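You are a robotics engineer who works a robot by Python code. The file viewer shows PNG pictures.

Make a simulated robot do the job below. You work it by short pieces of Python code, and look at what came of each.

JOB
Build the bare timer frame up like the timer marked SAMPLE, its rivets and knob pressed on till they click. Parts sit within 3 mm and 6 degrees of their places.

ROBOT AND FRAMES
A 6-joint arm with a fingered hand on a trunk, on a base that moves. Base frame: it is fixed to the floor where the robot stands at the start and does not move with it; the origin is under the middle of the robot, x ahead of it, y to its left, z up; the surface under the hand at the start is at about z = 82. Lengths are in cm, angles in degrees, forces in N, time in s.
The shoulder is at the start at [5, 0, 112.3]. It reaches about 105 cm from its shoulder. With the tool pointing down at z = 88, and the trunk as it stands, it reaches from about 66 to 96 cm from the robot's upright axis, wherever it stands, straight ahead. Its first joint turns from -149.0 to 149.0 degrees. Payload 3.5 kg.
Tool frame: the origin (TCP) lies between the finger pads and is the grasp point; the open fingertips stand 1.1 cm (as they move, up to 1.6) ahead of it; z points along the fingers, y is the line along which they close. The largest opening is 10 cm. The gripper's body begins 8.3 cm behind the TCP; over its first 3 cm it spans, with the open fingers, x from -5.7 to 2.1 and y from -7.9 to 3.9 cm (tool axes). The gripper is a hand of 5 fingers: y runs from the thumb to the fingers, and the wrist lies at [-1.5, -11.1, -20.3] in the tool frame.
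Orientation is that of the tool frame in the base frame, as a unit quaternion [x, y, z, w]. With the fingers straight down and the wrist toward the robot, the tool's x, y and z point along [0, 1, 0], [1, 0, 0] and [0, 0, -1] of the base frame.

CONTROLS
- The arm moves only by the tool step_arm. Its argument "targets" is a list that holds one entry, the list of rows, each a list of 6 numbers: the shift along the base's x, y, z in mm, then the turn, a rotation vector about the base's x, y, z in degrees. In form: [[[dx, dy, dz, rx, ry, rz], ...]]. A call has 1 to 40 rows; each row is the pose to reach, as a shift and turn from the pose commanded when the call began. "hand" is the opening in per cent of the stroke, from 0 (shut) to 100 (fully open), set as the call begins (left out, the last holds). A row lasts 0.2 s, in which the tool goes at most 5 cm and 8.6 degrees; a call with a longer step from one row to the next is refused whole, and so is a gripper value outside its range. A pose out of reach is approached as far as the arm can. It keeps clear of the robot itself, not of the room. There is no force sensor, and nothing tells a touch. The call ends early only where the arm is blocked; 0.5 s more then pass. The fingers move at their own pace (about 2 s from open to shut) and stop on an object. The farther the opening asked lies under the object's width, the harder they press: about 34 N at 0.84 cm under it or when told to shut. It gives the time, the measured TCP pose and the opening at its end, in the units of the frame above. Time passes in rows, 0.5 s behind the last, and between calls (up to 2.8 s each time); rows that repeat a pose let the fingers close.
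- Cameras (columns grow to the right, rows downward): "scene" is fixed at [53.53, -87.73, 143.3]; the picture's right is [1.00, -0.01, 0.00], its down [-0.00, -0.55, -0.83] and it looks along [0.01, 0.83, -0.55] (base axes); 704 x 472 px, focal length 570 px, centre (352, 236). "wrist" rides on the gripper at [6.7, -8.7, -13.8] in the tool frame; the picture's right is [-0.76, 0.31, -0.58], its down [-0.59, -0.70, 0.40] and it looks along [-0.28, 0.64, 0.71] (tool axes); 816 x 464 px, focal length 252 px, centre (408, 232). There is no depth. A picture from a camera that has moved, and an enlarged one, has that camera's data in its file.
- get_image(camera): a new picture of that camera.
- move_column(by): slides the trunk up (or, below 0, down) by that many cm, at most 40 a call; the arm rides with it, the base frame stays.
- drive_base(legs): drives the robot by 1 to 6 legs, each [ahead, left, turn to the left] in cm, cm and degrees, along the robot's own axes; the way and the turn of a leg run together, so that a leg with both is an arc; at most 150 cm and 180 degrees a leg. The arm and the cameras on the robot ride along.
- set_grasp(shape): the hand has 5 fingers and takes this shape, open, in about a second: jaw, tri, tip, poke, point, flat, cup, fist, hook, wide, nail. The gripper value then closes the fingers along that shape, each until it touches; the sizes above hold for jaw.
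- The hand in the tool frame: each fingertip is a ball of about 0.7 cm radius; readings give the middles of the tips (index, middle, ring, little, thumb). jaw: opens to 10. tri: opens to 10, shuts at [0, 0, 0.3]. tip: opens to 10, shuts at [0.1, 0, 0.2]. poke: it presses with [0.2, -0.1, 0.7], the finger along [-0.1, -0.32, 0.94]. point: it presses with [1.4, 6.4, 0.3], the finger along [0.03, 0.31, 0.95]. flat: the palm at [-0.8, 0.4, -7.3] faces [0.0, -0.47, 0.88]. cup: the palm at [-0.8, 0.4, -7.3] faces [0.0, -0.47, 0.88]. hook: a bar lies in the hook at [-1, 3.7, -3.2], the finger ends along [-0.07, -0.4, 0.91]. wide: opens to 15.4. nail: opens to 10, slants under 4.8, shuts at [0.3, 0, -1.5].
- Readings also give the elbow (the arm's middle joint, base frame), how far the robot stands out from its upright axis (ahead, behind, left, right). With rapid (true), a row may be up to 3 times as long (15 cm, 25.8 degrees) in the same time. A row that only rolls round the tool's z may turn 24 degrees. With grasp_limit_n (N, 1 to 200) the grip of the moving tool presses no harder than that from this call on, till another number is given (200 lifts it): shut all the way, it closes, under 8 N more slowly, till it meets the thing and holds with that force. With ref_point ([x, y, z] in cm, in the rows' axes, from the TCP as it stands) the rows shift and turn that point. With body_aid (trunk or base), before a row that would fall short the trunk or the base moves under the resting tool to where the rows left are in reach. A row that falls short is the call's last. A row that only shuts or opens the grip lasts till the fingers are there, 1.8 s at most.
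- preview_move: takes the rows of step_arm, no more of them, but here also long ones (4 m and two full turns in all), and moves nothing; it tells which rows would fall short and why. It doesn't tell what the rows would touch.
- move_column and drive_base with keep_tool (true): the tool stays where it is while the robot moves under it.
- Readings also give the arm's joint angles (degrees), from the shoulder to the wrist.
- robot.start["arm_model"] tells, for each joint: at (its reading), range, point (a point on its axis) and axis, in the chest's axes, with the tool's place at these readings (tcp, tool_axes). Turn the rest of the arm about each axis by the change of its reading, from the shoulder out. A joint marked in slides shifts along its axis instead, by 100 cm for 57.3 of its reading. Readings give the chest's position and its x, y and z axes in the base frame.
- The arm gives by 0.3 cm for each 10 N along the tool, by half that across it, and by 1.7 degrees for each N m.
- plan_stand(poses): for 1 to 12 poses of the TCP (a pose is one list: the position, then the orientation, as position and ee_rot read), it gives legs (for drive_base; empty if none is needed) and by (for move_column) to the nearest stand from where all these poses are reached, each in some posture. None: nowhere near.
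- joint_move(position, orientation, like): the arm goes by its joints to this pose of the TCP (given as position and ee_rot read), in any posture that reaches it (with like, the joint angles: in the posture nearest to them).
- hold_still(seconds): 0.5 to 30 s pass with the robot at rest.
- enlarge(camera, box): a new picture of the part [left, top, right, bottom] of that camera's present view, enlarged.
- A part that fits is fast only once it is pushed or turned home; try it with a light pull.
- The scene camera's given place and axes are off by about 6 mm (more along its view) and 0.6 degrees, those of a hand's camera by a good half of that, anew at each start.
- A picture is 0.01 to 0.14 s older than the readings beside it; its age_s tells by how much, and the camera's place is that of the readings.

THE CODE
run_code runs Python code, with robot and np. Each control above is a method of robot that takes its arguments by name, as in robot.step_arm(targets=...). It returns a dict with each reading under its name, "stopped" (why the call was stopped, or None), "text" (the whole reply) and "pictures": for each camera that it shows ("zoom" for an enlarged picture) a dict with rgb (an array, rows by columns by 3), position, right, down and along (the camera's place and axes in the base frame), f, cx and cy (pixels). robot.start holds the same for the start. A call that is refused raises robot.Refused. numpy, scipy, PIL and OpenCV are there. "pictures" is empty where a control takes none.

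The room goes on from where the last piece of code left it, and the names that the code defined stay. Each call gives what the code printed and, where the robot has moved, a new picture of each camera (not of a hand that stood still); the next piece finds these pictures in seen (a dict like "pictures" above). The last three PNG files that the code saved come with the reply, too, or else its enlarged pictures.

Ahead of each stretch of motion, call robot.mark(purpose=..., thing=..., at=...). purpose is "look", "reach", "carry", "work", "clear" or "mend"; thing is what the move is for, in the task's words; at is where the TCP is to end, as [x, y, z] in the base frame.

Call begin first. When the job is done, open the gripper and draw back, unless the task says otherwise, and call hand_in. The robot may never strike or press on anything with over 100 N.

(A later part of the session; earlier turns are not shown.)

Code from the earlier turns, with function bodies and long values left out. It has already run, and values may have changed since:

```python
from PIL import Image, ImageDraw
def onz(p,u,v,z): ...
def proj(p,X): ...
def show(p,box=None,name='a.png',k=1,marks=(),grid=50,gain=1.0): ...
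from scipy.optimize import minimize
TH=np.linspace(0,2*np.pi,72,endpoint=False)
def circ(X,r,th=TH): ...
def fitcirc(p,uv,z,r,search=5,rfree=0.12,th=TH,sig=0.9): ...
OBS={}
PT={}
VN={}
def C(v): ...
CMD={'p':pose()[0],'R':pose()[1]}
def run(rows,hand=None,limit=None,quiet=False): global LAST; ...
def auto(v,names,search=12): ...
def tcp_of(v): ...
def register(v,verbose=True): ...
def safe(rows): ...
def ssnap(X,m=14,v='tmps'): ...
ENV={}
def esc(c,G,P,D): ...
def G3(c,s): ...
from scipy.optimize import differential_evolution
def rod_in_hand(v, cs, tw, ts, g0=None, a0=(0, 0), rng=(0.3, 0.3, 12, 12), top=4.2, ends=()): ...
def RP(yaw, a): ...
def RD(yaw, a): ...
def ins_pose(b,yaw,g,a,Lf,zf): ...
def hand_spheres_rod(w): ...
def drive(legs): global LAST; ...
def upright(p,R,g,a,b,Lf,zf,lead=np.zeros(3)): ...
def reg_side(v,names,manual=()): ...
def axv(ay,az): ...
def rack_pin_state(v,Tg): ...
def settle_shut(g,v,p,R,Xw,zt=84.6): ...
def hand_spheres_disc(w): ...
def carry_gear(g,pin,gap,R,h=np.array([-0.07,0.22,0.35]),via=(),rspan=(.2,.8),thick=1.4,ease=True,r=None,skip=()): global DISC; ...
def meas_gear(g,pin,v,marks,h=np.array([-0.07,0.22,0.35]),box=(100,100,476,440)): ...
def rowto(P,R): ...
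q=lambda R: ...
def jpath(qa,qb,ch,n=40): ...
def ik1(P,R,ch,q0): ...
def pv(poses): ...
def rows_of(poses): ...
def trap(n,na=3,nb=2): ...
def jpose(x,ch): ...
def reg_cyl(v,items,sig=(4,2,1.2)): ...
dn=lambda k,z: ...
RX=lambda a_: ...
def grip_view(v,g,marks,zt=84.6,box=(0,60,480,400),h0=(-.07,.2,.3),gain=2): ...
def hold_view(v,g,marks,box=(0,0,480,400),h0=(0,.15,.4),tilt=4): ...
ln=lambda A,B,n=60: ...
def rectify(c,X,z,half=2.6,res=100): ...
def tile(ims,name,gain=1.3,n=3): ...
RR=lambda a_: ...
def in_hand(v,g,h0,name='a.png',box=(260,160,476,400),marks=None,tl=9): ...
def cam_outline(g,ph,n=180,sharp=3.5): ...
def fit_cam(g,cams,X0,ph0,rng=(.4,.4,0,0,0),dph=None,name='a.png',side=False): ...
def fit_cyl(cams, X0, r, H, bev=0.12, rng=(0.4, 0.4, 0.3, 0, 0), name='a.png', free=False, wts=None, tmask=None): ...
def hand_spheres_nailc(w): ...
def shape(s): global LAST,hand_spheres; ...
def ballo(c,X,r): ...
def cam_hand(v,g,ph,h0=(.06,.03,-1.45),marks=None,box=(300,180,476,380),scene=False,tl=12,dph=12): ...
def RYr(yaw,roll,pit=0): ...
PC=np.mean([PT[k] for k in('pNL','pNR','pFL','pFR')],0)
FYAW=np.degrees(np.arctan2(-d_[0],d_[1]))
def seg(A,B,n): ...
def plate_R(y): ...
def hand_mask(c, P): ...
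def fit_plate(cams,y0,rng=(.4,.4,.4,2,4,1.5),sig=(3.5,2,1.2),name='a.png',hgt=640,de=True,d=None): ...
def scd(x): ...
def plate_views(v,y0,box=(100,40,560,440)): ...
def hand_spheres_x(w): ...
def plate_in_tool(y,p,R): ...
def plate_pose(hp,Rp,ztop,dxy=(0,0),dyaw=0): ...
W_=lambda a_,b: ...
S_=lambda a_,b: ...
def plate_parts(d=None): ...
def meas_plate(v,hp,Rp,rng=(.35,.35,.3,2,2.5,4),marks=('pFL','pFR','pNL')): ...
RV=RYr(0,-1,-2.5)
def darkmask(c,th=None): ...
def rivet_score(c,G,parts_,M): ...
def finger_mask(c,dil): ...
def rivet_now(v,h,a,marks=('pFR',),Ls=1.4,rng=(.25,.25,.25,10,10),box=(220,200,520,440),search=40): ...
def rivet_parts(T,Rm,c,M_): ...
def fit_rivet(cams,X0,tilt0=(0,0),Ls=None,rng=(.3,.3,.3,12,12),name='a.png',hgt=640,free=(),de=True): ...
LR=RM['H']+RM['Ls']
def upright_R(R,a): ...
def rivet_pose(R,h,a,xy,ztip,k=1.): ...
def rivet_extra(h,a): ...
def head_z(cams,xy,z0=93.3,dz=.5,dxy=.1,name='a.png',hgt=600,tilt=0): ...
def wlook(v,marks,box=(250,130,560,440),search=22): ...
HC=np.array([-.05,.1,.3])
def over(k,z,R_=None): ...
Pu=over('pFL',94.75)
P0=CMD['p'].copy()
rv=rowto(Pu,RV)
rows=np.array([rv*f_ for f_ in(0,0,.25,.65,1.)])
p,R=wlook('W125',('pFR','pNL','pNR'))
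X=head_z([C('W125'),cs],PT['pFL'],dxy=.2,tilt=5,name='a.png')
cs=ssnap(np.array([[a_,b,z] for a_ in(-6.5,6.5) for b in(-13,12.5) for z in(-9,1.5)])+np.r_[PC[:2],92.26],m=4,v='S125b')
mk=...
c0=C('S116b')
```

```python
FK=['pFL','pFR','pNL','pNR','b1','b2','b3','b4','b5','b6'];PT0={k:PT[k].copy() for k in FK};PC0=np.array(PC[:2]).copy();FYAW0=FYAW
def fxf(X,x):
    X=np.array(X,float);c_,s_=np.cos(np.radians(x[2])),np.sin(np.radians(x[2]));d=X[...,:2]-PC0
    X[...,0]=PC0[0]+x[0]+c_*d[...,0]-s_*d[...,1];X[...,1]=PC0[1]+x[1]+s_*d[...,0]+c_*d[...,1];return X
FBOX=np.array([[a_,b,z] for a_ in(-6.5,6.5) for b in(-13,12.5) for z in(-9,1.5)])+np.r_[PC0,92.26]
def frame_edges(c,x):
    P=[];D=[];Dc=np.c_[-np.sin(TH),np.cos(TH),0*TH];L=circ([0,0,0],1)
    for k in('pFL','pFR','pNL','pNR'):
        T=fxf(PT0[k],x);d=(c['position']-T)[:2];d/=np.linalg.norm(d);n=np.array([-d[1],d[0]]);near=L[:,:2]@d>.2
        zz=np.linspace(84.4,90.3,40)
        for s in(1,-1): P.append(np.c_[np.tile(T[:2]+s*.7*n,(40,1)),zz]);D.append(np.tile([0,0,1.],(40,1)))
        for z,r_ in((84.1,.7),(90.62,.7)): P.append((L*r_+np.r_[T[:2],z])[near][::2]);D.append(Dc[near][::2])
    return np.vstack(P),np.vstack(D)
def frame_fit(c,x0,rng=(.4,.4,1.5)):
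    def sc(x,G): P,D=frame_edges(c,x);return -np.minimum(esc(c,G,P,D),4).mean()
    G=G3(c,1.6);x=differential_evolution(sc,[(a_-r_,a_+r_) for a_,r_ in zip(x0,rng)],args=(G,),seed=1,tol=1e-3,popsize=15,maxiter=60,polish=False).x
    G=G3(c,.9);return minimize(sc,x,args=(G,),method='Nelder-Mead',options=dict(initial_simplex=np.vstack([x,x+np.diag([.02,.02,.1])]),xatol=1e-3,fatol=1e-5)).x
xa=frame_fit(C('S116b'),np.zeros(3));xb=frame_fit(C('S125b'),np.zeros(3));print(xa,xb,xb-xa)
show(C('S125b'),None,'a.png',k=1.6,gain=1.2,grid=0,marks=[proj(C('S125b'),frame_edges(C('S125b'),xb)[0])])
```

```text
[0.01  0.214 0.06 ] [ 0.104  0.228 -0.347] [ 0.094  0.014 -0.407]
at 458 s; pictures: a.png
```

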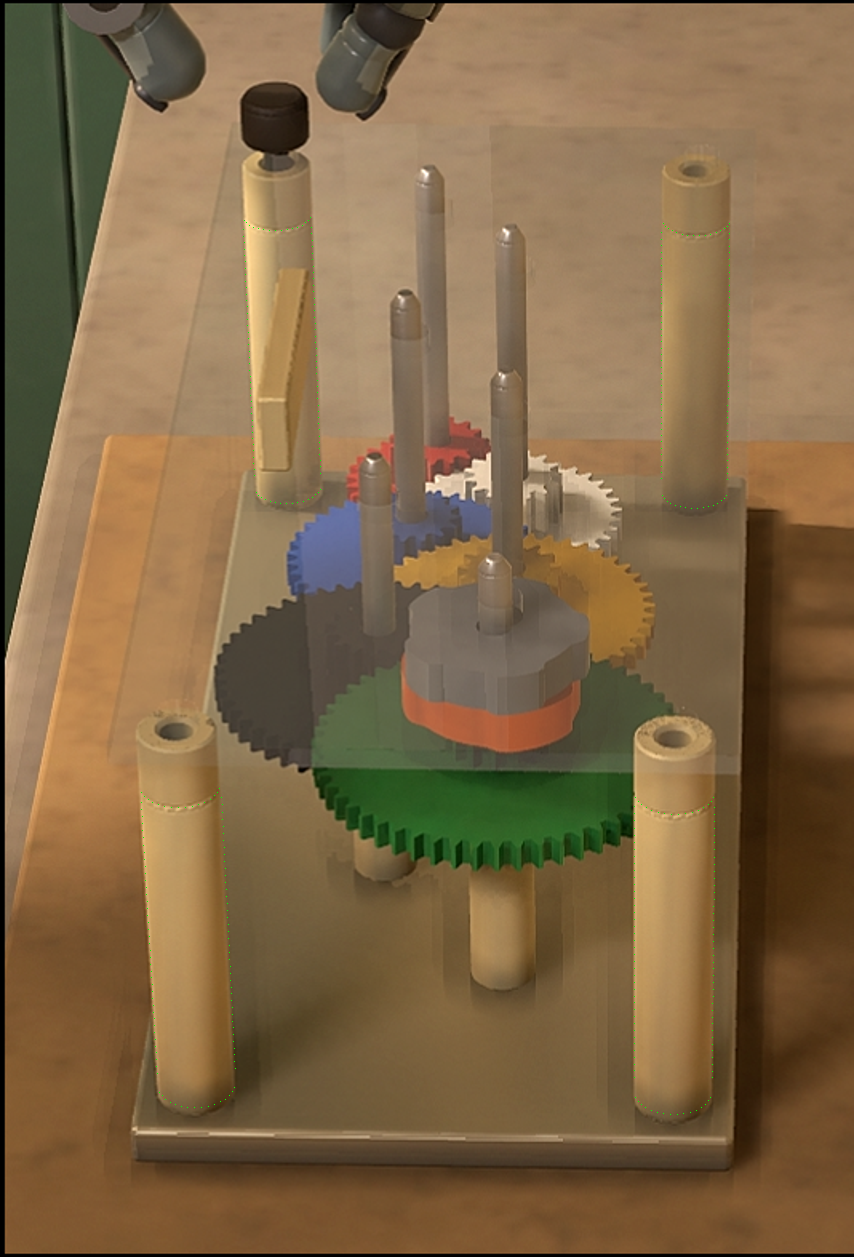

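```python
XA=xa.copy();FX=xb-xa
def set_frame(x):
    global FX;FX=np.array(x)
    for k in FK: PT[k]=fxf(PT0[k],x)
def frame_now(v):
    cs=ssnap(FBOX,m=4,v=v);set_frame(frame_fit(cs,FX+XA)-XA);print('frame',FX);return cs
set_frame(FX)
for k in [k for k in OBS if k[0]=='W125']: del OBS[k]
VN.pop('W125');auto('W125',['pFR','pNL'],search=22);register('W125');p,R=tcp_of('W125')
X=head_z([C('W125'),C('S125')],PT['pFL'],dxy=.2,tilt=5,name='a.png');print(R.T@(X-p))
CMD['p'],CMD['R']=p.copy(),R.copy()
robot.mark(purpose='work',thing='rivet',at=over('pFL',94.2).round(2).tolist())
rows=rows_of([(over('pFL',z),RV) for z in(94.75,94.7,94.5,94.25,93.95,93.65,93.35,93.1)]);print(rows[0])
safe(rows);run(rows,hand=0,limit=30)
cs=frame_now('S126')
p,R=wlook('W126',('pFR','pNL'))
X=head_z([C('W126'),cs],PT['pFL'],dxy=.1,name='a.png');print(R.T@(X-p))
u=proj(cs,PT['pFL']+[0,0,1.2]);show(cs,np.r_[u-110,u+110],'b.png',k=3.5,gain=1.3,grid=0)
```

```text
W125 VN [-0.015  0.011  0.007 -0.013 -0.025 -0.017] res {'pFR': 0.4, 'pNL': 0.3} tcp [45.708 11.251 94.733] tcp-cmd [ 0.078 -0.092 -0.017] rot [-0.141  0.012  0.009]
head top [45.957 11.401 93.436] off [0.045 0.071] tilt [1.267 0.384] score 35.1
[0.176 0.193 1.304]
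[ 0.91   1.339  0.168  0.141 -0.012 -0.009]
t 460.2 rows 8 pos [45.74 11.24 93.82] err [-0.059 -0.145  0.72 ] rot err [-0.059 -0.498  0.225] w 0.45 tips [0.83, 0.69, 0.2] [-0.88, 0.28, 0.41] [0.03, -0.92, 0.19] stop None
frame [ 0.094  0.015 -0.407]
W126 VN [ 0.026 -0.008  0.023  0.06   0.076 -0.034] res {'pFR': 0.2, 'pNL': 0.2} tcp [45.749 11.342 93.893] tcp-cmd [-0.05  -0.044  0.793] rot [-0.025 -0.491  0.023]
head top [45.966 11.4   93.308] off [0.053 0.069] tilt [-0. -0.] score 17.3
[0.068 0.186 0.595]
at 460 s; pictures: scene, wrist, a.png, b.png
```

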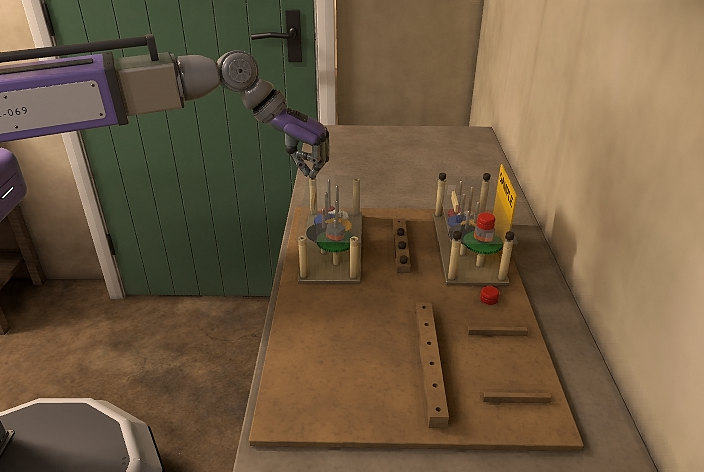

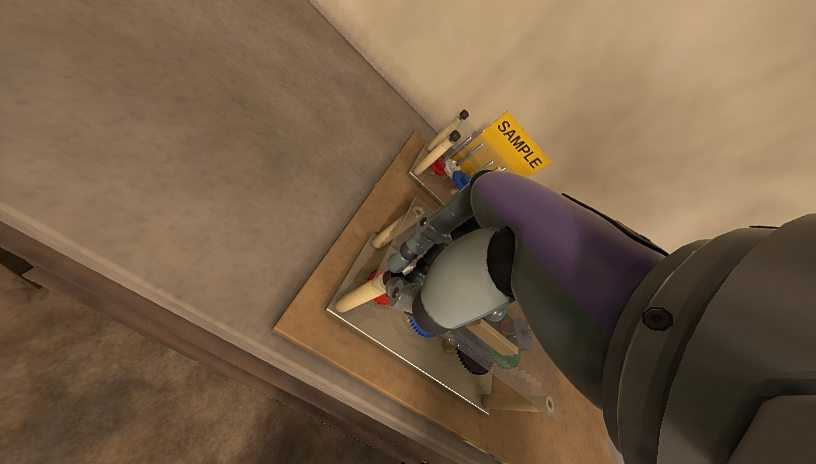

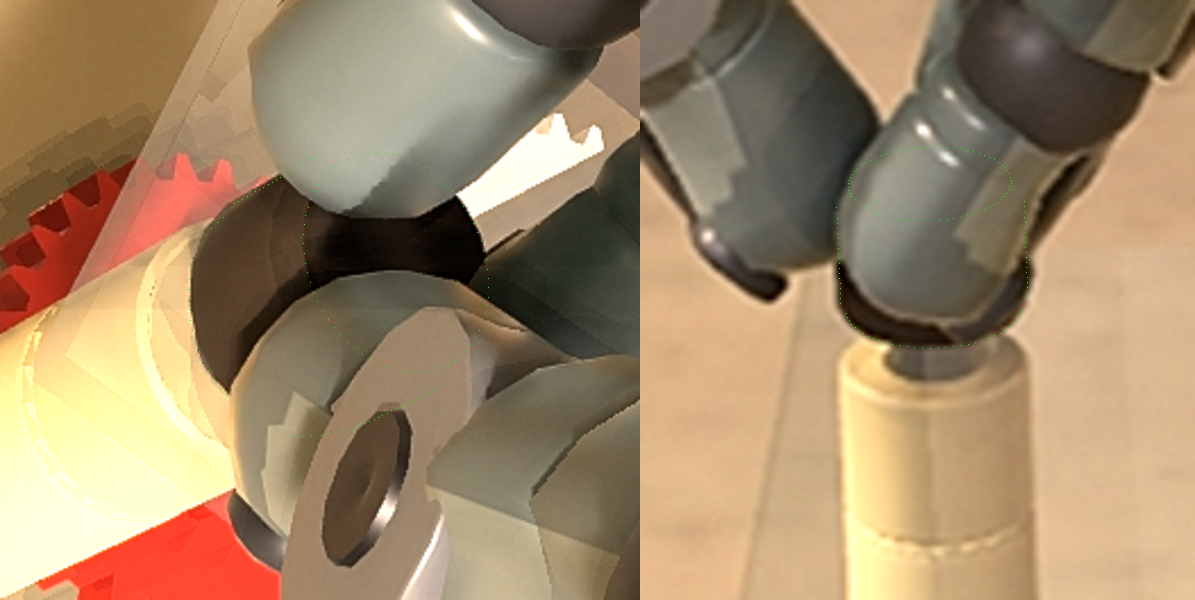

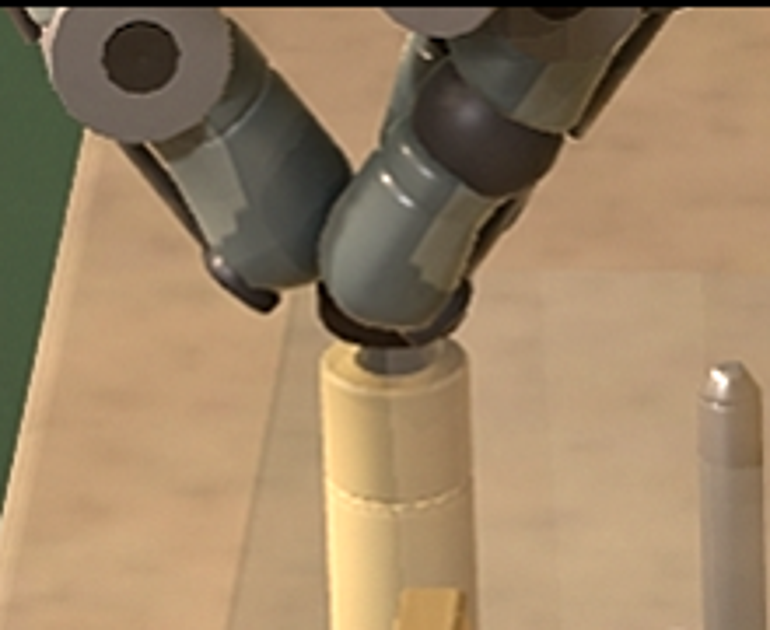

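```python
run([[0,0,-2.5,0,0,0],[0,0,-4.5,0,0,0]],limit=45)
cs=ssnap(np.array([PT['pFL']+[0,0,2],PT['pFL']-[0,0,1]]),m=16,v='S127')
p,R=wlook('W127',('pFR','pNL'))
X=head_z([C('W127'),cs],PT['pFL'],dxy=.1,name='a.png');print(R.T@(X-p))
```

```text
t 460.9 rows 2 pos [45.71 11.23 93.77] err [-0.089 -0.155  1.12 ] rot err [ 0.021 -0.738  0.309] w 0.44 tips [0.89, 0.8, 0.21] [-0.89, 0.39, 0.36] [0.0, -0.77, 0.29] stop None
W127 VN [ 0.034 -0.015 -0.009  0.035  0.014 -0.019] res {'pFR': 0.5, 'pNL': 0.5} tcp [45.66  11.315 93.9  ] tcp-cmd [-0.14 -0.07  1.25] rot [ 0.015 -0.65   0.186]
head top [45.949 11.384 93.318] off [0.037 0.053] tilt [ 0. -0.] score 16.4
[0.079 0.258 0.596]
at 461 s; pictures: scene, wrist, a.png
```

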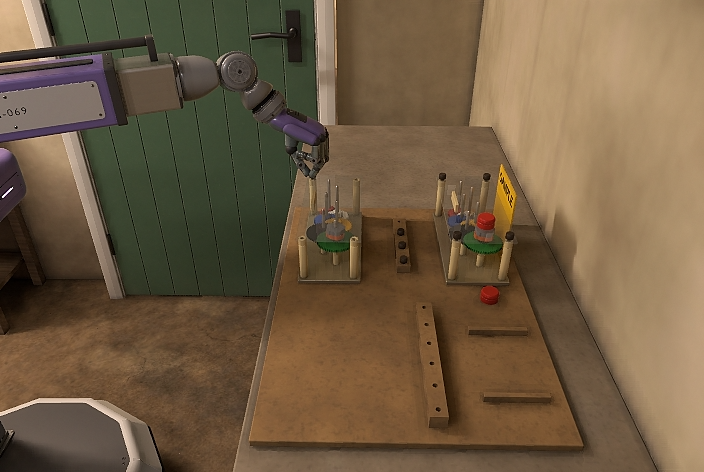

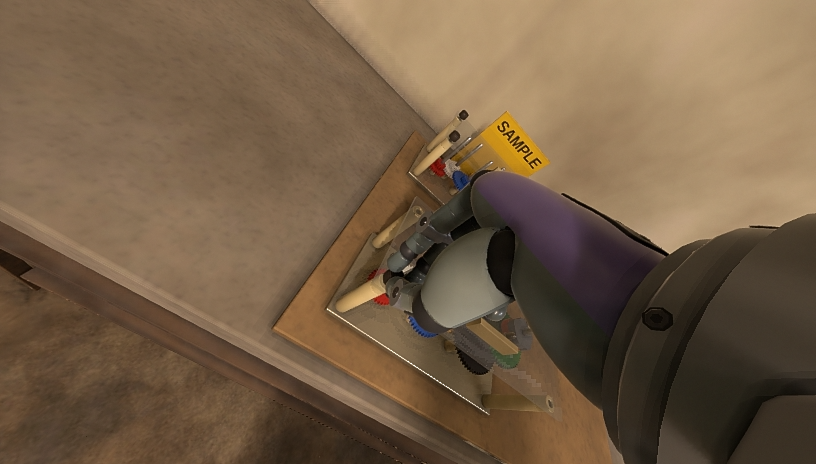

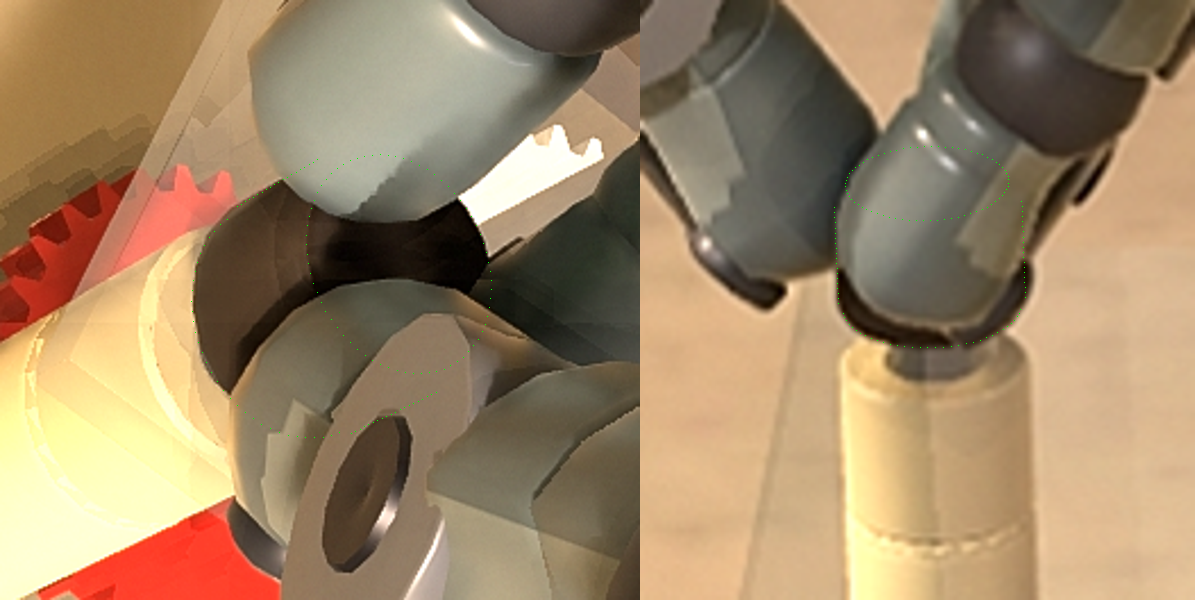

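```python
Xh=np.r_[PT['pFL'][:2]+[.04,.05],93.31]
def at_head(Xh,z,R_=None):
    R_=RV if R_ is None else R_
    return np.r_[(Xh-R_@np.array([-.03,.12,.3]))[:2],z]
run(rows_of([(np.r_[CMD['p'][:2],z],RV) for z in(93.4,94.05)]),quiet=True)
rows=rows_of([(at_head(Xh,z),RV) for z in(94.05,94.0,93.7,93.5)]);safe(rows);run(rows,hand=19,limit=8)
cs=ssnap(np.array([PT['pFL']+[0,0,2],PT['pFL']-[0,0,1]]),m=16,v='S128')
p,R=wlook('W128',('pFR','pNL'))
X=head_z([C('W128'),cs],PT['pFL'],dxy=.1,name='a.png');print(R.T@(X-p))
```

```text
t 463.6 rows 4 pos [45.88 11.31 93.34] err [ 0.06  -0.106 -0.16 ] rot err [-0.137 -0.254  0.139] w 1.93 tips [0.92, 1.66, 0.45] [-0.89, 1.77, 0.33] [0.03, -1.88, 0.3] stop None
W128 VN [ 0.011  0.007  0.02   0.065 -0.077 -0.139] res {'pFR': 0.7, 'pNL': 0.5} tcp [45.846 11.385 93.396] tcp-cmd [ 0.027 -0.031 -0.104] rot [-0.11  -0.106  0.121]
head top [45.956 11.377 93.326] off [0.044 0.046] tilt [-0. -0.] score 37.0
[-0.007  0.107  0.075]
at 464 s; pictures: scene, wrist, a.png
```

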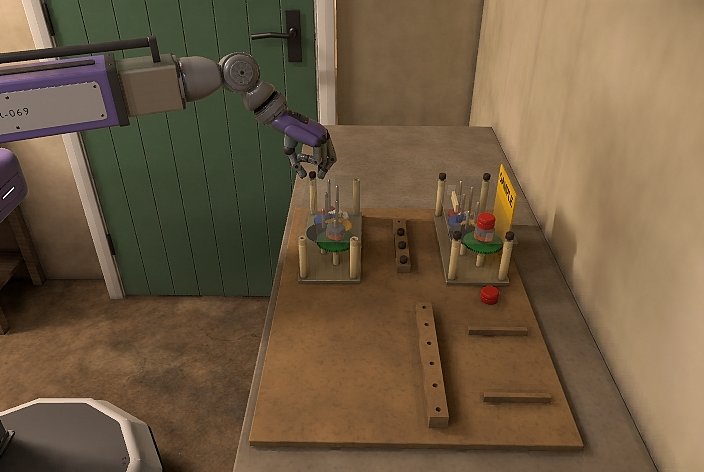

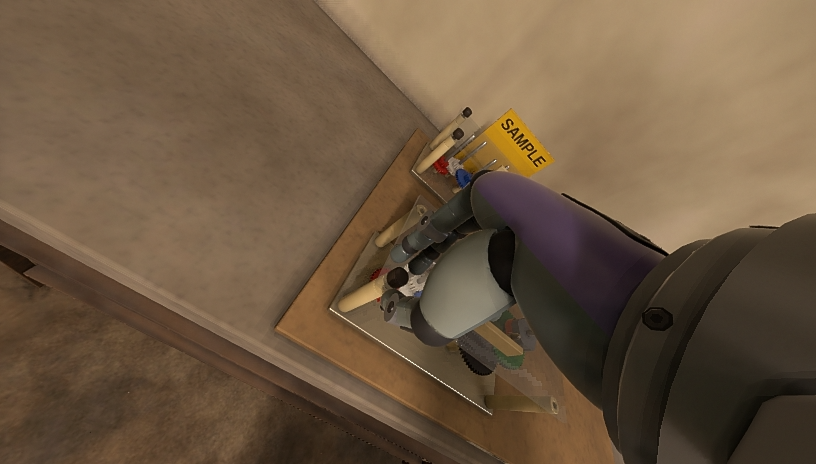

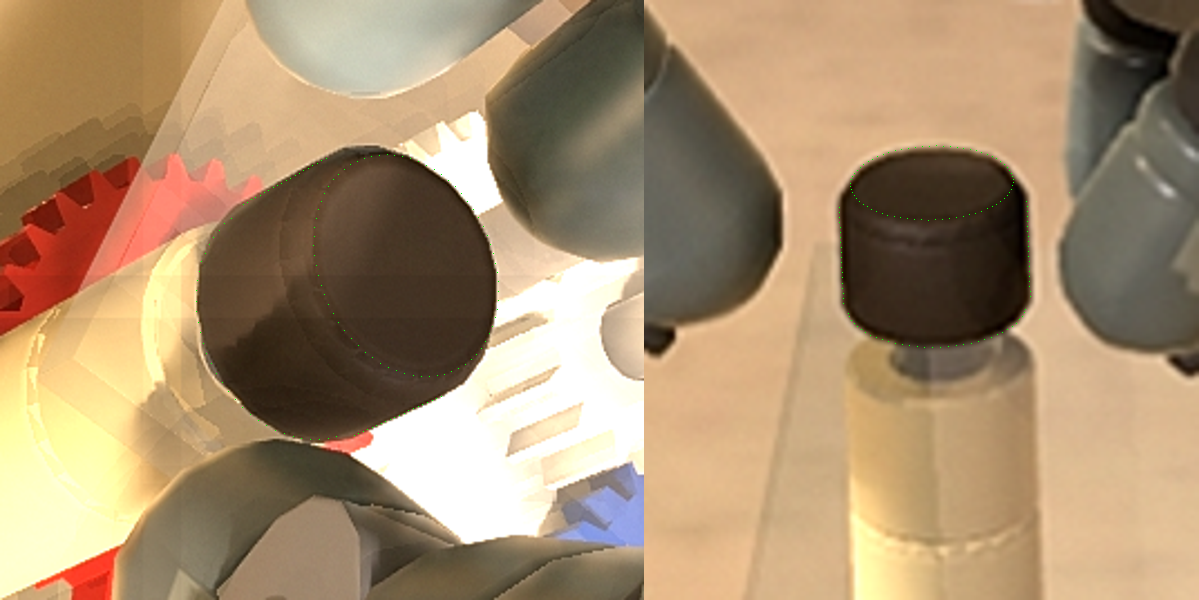

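```python
robot.mark(purpose='work',thing='rivet',at=(CMD['p']+[0,0,.3]).round(2).tolist())
run([[0,0,0,0,0,0]]*3+[[0,0,1.5,0,0,0],[0,0,3,0,0,0]],hand=7,limit=8)
cs=frame_now('S129')
p,R=wlook('W129',('pFR','pNL'))
X=head_z([C('W129'),cs],PT['pFL'],dxy=.1,name='a.png');print(R.T@(X-p))
show(cs,None,'b.png',k=1.3,gain=1.2,grid=0,marks=[proj(cs,frame_edges(cs,FX+XA)[0])])
```

```text
t 465.5 rows 5 pos [45.92 11.42 93.84] err [0.1   0.004 0.04 ] rot err [-0.137 -0.254  0.139] w 0.83 tips [0.91, 1.02, 0.35] [-0.92, 1.0, 0.35] [0.0, -0.99, 0.19] stop None
frame [ 0.097  0.021 -0.433]
W129 VN [ 0.016 -0.016  0.02   0.136 -0.075 -0.07 ] res {'pFR': 0.7, 'pNL': 0.6} tcp [45.83  11.461 93.803] tcp-cmd [0.01  0.044 0.003] rot [-0.09  -0.106  0.054]
head top [46.02  11.417 93.599] off [0.1   0.078] tilt [ 0. -0.] score 11.5
[-0.04   0.18   0.213]
at 466 s; pictures: scene, wrist, a.png, b.png
```

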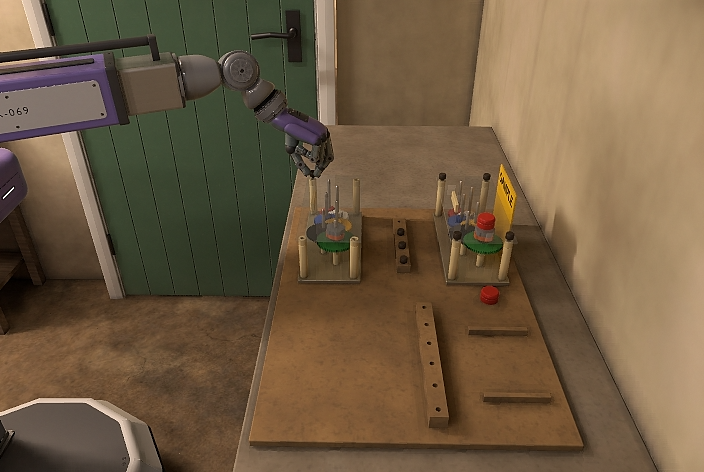

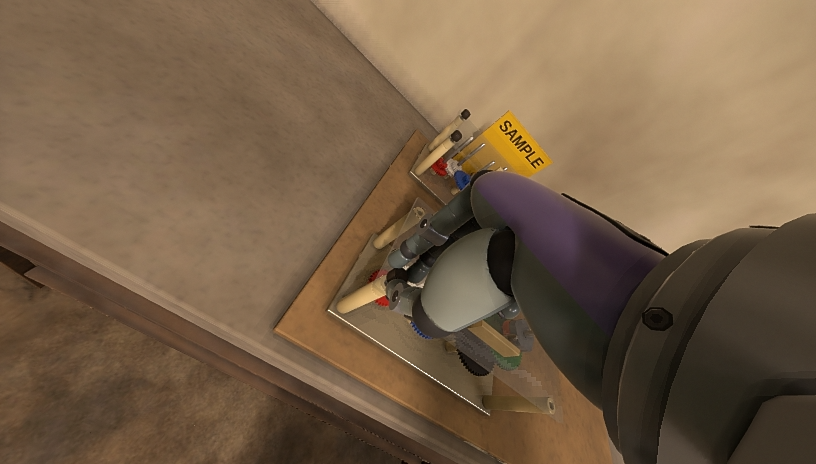

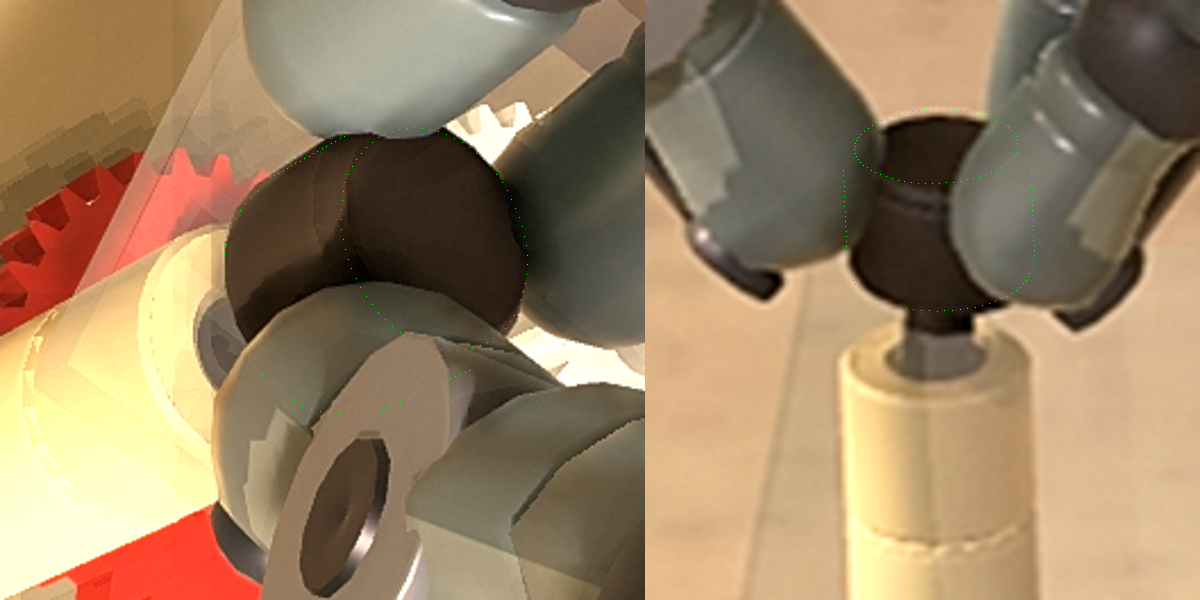

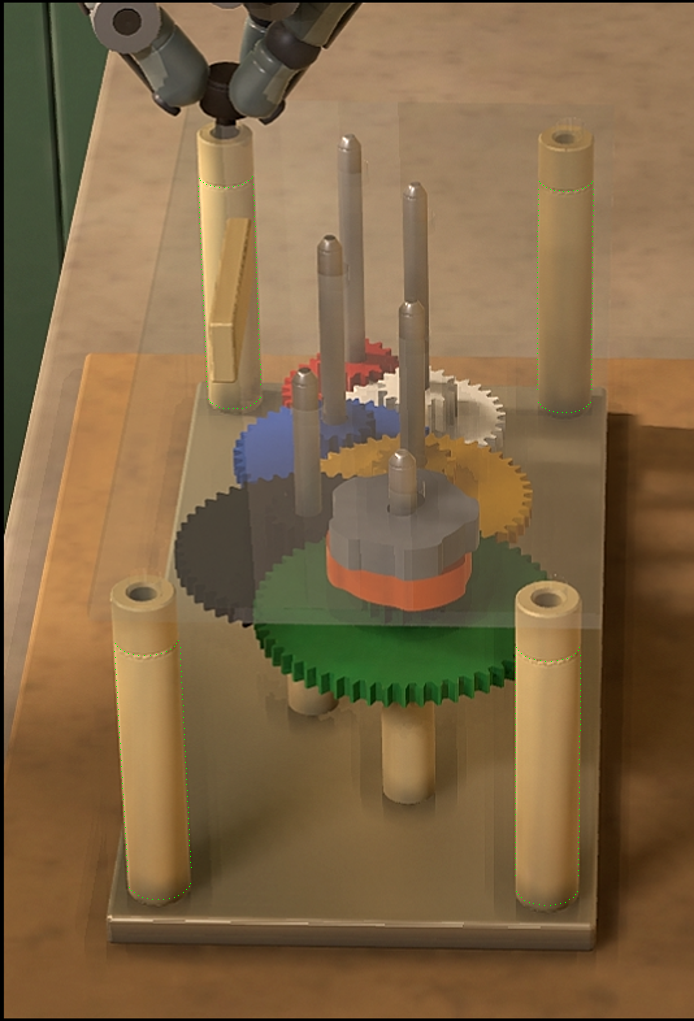

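```python
robot.mark(purpose='mend',thing='rivet',at=(CMD['p']+[0,0,1.15]).round(2).tolist())
run([[-.2,-.1,3,0,0,0],[-.4,-.2,7.5,0,0,0],[-.4,-.2,11.5,0,0,0]])
h=R.T@(X-p);a=R.T@np.array([0,0,1.])
p,R,T,ax,h,a=rivet_now('W130',h,a,marks=('pFR','pNL'),box=(250,130,560,440),search=22,rng=(.25,.25,.3,8,8))
print(T-ax*LR-PT['pFL'])
```

```text
t 466.8 rows 3 pos [45.68 11.36 95.03] err [-0.1   -0.036  0.08 ] rot err [-0.137 -0.254  0.139] w 0.85 tips [0.69, 1.09, 0.3] [-0.85, 0.91, 0.25] [0.0, -0.99, 0.19] stop None
W130 VN [-0.034  0.009  0.01   0.004 -0.092 -0.007] res {'pFR': 0.6, 'pNL': 0.5} tcp [45.709 11.434 94.998] tcp-cmd [-0.071  0.037  0.048] rot [-0.094 -0.117  0.125]
rivet top [46.055 11.359 94.693] tilt [-0.466  8.112] tip [45.713 11.339 92.287] score 42.1 {}
in tool [-0.07   0.332  0.322] [-0.011  0.186 -0.982]
[-0.206 -0.     0.423]
at 467 s; pictures: scene, wrist, a.png
```

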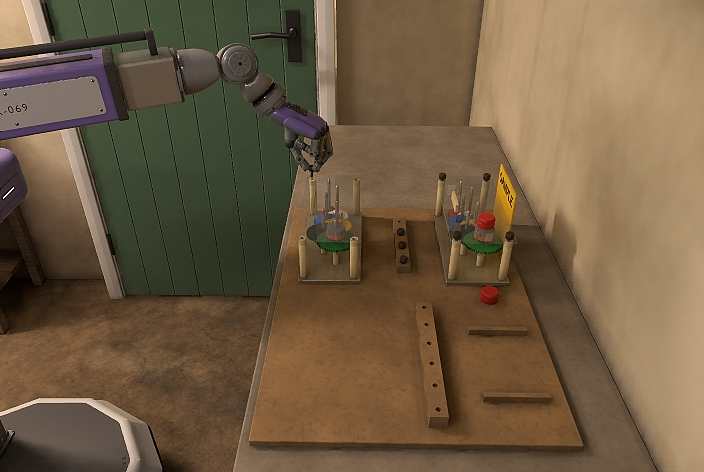

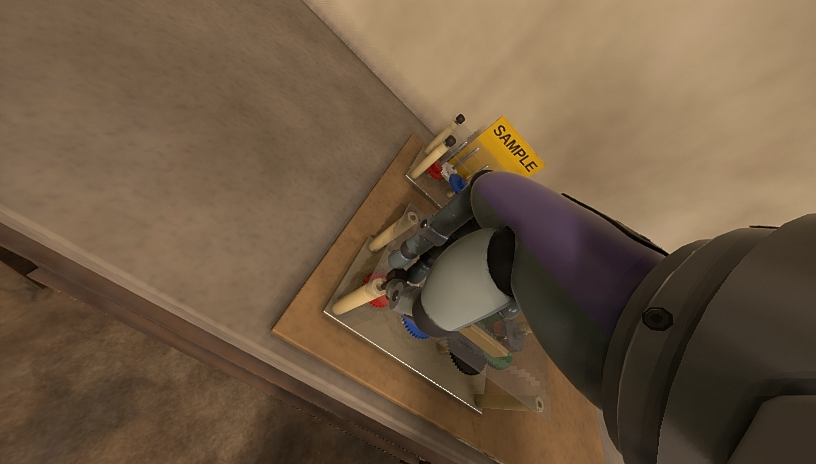

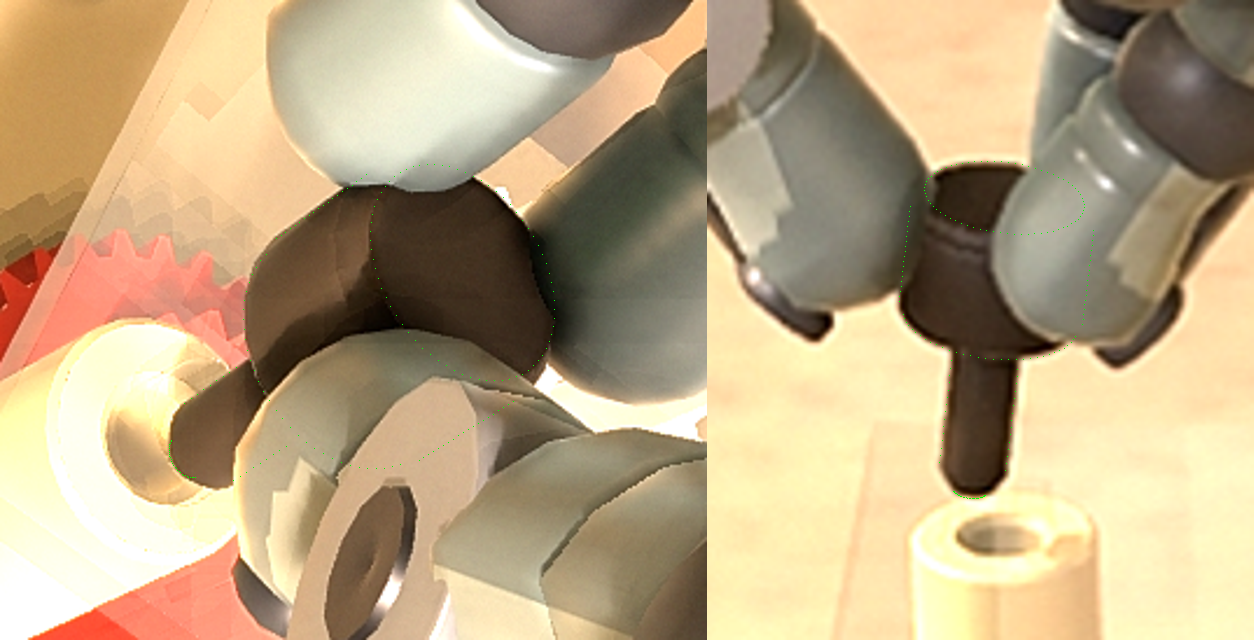

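```python
CMD['p'],CMD['R']=p.copy(),R.copy()
xy=PT['pFL'][:2]+[.03,.03]
poses=[rivet_pose(R,h,a,xy-[.08,0],92.33,.45)]+[rivet_pose(R,h,a,xy,z,.9) for z in(92.25,91.9,91.55,91.25)]
rows=rows_of(poses);print(rows[0],rows[-1]);safe(rows);run(rows)
p,R,T,ax,h,a=rivet_now('W131',h,a,marks=('pFR','pNL'),box=(250,130,560,440),search=22,rng=(.2,.2,.2,5,5))
print(T-ax*LR-PT['pFL'])
```

```text
[-0.159  0.201  0.273  0.21  -3.65  -0.   ] [ -1.071   0.103 -10.692   0.419  -7.3    -0.   ]
t 468.2 rows 5 pos [45.62 11.39 93.89] err [ 0.018 -0.054 -0.039] rot err [0.002 0.024 0.338] w 0.8 tips [0.9, 1.11, 0.33] [-0.87, 1.06, 0.25] [0.03, -1.01, 0.18] stop None
W131 VN [-0.02   0.032  0.025 -0.025  0.011 -0.075] res {'pFR': 0.9, 'pNL': 0.6} tcp [45.636 11.36  93.932] tcp-cmd [ 0.034 -0.084  0.003] rot [0.078 0.131 0.023]
rivet top [46.004 11.306 93.633] tilt [2.651 1.397] tip [45.944 11.418 91.206] score 24.06 {}
in tool [-0.051  0.312  0.358] [-0.057  0.194 -0.979]
[ 0.024  0.079 -0.658]
at 468 s; pictures: scene, wrist, a.png
```

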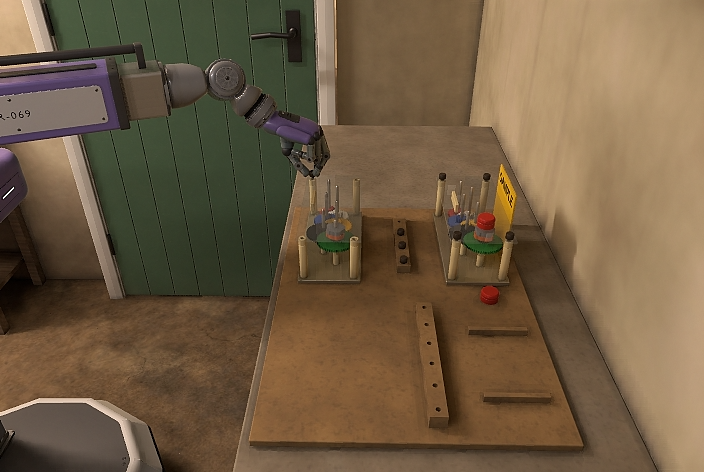

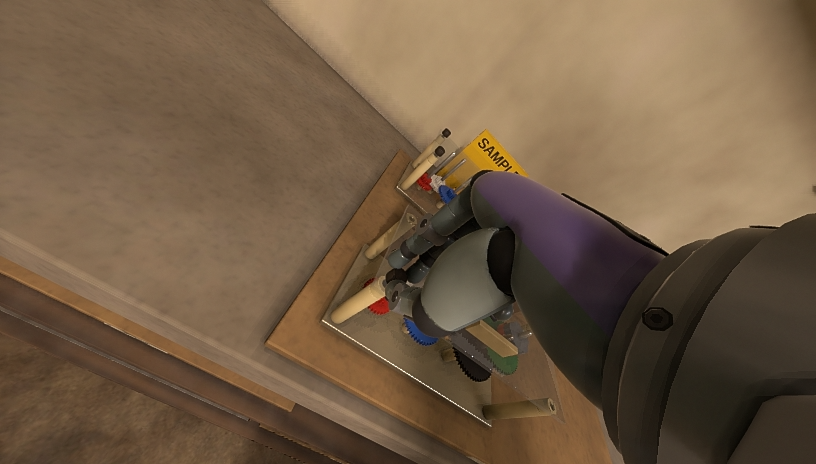

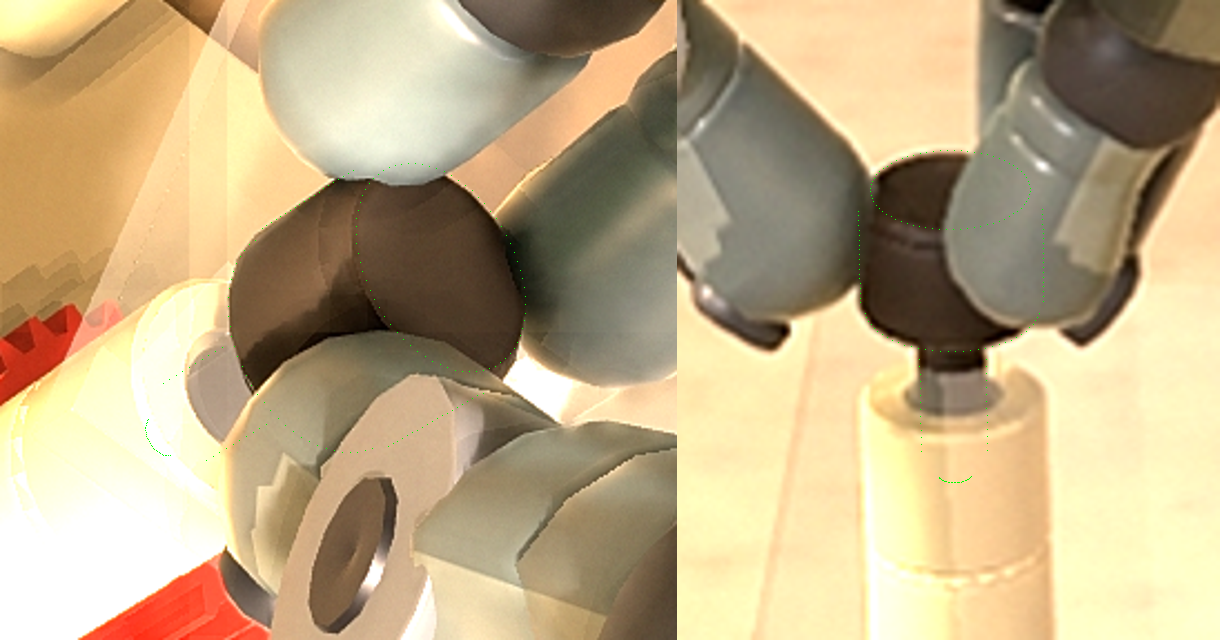

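```python
CMD['p'],CMD['R']=p.copy(),R.copy()
Xh=np.r_[PT['pFL'][:2]+[.04,.045],93.32]
Pu=at_head(Xh,94.6);rv=rowto(Pu,RV);print(rv)
rows=np.array([[0,0,-1,0,0,0]]+[rv*f_ for f_ in(0,.45,1.)]);safe(rows);run(rows,hand=18,limit=30)
cs=ssnap(np.array([PT['pFL']+[0,0,2],PT['pFL']-[0,0,1]]),m=16,v='S132')
p,R=wlook('W132',('pFR','pNL'))
X=head_z([C('W132'),cs],PT['pFL'],dxy=.15,tilt=4,name='a.png');print(R.T@(X-p))
```

```text
[ 1.914  0.592  6.68  -0.397  7.288 -0.136]
t 469.5 rows 4 pos [45.95 11.38 94.61] err [ 0.123 -0.039  0.01 ] rot err [ 0.032 -0.418 -0.18 ] w 1.7 tips [0.86, 1.66, 0.42] [-0.97, 1.49, 0.29] [-0.05, -1.63, 0.25] stop None
W132 VN [ 0.014 -0.004  0.01   0.056 -0.043 -0.068] res {'pFR': 0.4, 'pNL': 0.4} tcp [45.879 11.438 94.591] tcp-cmd [ 0.051  0.018 -0.009] rot [ 0.076 -0.267 -0.275]
head top [45.965 11.419 93.423] off [0.045 0.08 ] tilt [-0.158 -0.663] score 31.4
[0.001 0.03  1.171]
at 470 s; pictures: scene, wrist, a.png
```

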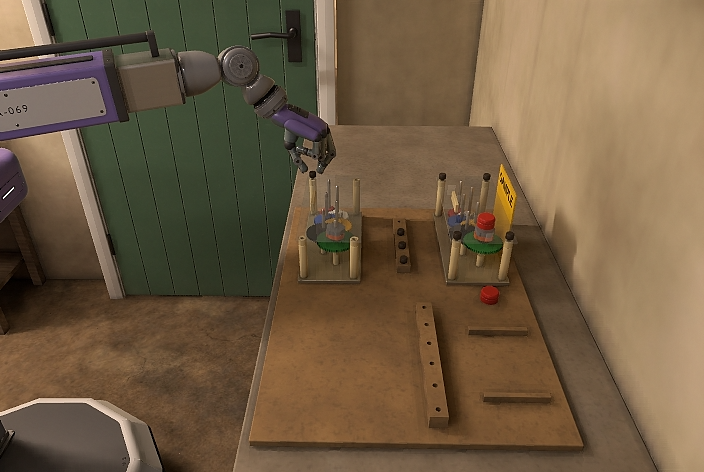

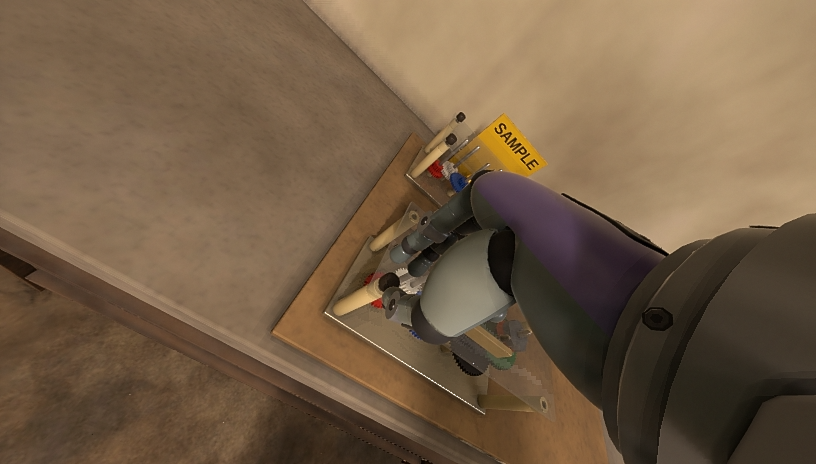

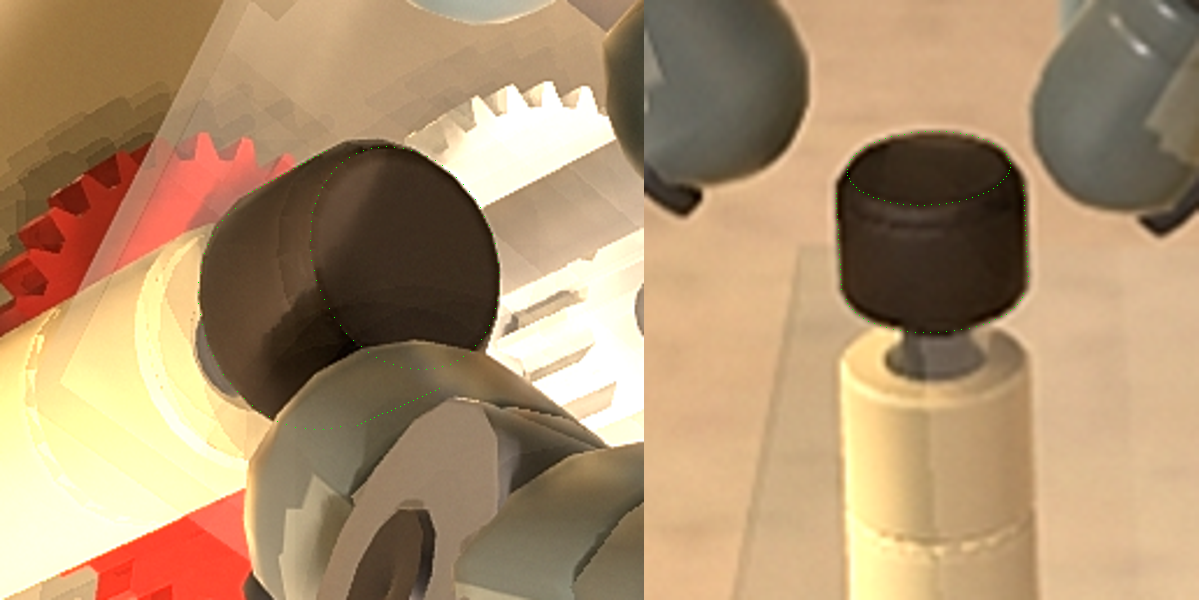

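```python
def press_head(Xh,zs=(94.6,94.45,94.1,93.65,93.2,92.8),limit=40):
    robot.mark(purpose='work',thing='rivet',at=at_head(Xh,93.9).round(2).tolist())
    rows=rows_of([(at_head(Xh,z),RV) for z in zs]);safe(rows);run(rows,hand=0,limit=limit)
def unpress(Xh,zg=93.52):
    run(rows_of([(np.r_[CMD['p'][:2],z],RV) for z in(93.4,94.05)]),quiet=True)
    rows=rows_of([(at_head(Xh,z),RV) for z in(94.05,93.95,93.7,zg)]);safe(rows);run(rows,hand=16,limit=8)
def head_now(v,k,marks,dxy=.12,tilt=0):
    cs=ssnap(np.array([PT[k]+[0,0,2],PT[k]-[0,0,1]]),m=16,v='S'+v[1:])
    p,R=wlook(v,marks);X=head_z([C(v),cs],PT[k],dxy=dxy,tilt=tilt,name='a.png');print('in tool',R.T@(X-p));return p,R,X
press_head(Xh)
p,R,X=head_now('W133','pFL',('pFR','pNL'))
unpress(Xh)
p,R,X=head_now('W134','pFL',('pFR','pNL'))
# same view of the sample's far left rivet
cs=ssnap(np.array([ENV['spFL'][1]+[0,0,.5],ENV['spFL'][1]-[0,0,2.5]]),m=16,v='S134b')
ims=[]
for c_,T_ in((C('S134'),PT['pFL']),(cs,ENV['spFL'][1]-[0,0,1.5])):
    u=proj(c_,T_+[0,0,.2]);ims.append(show(c_,np.r_[u-60,u+60],None,k=6,gain=1.4,grid=10))
I=Image.new('RGB',(1440,720));I.paste(ims[0],(0,0));I.paste(ims[1],(720,0));I.save('b.png')
```

```text
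t 471.8 rows 6 pos [45.57 11.4  94.23] err [-0.257 -0.019  1.43 ] rot err [ 0.275 -0.661 -0.172] w 0.0 tips [0.84, 0.46, 0.09] [-0.84, 0.44, 0.4] [0.21, -0.24, 0.08] stop None
W133 VN [-0.014  0.023  0.028 -0.008  0.009 -0.061] res {'pFR': 0.7, 'pNL': 0.5} tcp [45.603 11.316 94.201] tcp-cmd [-0.224 -0.103  1.401] rot [ 0.181 -0.545 -0.325]
head top [45.963 11.395 93.307] off [0.042 0.056] tilt [-0. -0.] score 19.8
in tool [0.094 0.311 0.91 ]
t 474.5 rows 4 pos [46.01 11.48 93.46] err [ 0.183  0.061 -0.06 ] rot err [ 0.19  -0.255 -0.015] w 1.47 tips [0.81, 1.5, 0.36] [-0.81, 1.48, 0.41] [0.04, -1.62, 0.28] stop None
W134 VN [ 0.012 -0.021 -0.014  0.072 -0.14  -0.017] res {'pFR': 0.9, 'pNL': 0.5} tcp [45.832 11.483 93.501] tcp-cmd [ 0.004  0.063 -0.019] rot [ 0.179 -0.273 -0.223]
head top [45.953 11.375 93.325] off [0.033 0.036] tilt [0. 0.] score 31.8
in tool [-0.105  0.113  0.183]
at 475 s; pictures: scene, wrist, a.png, b.png
```

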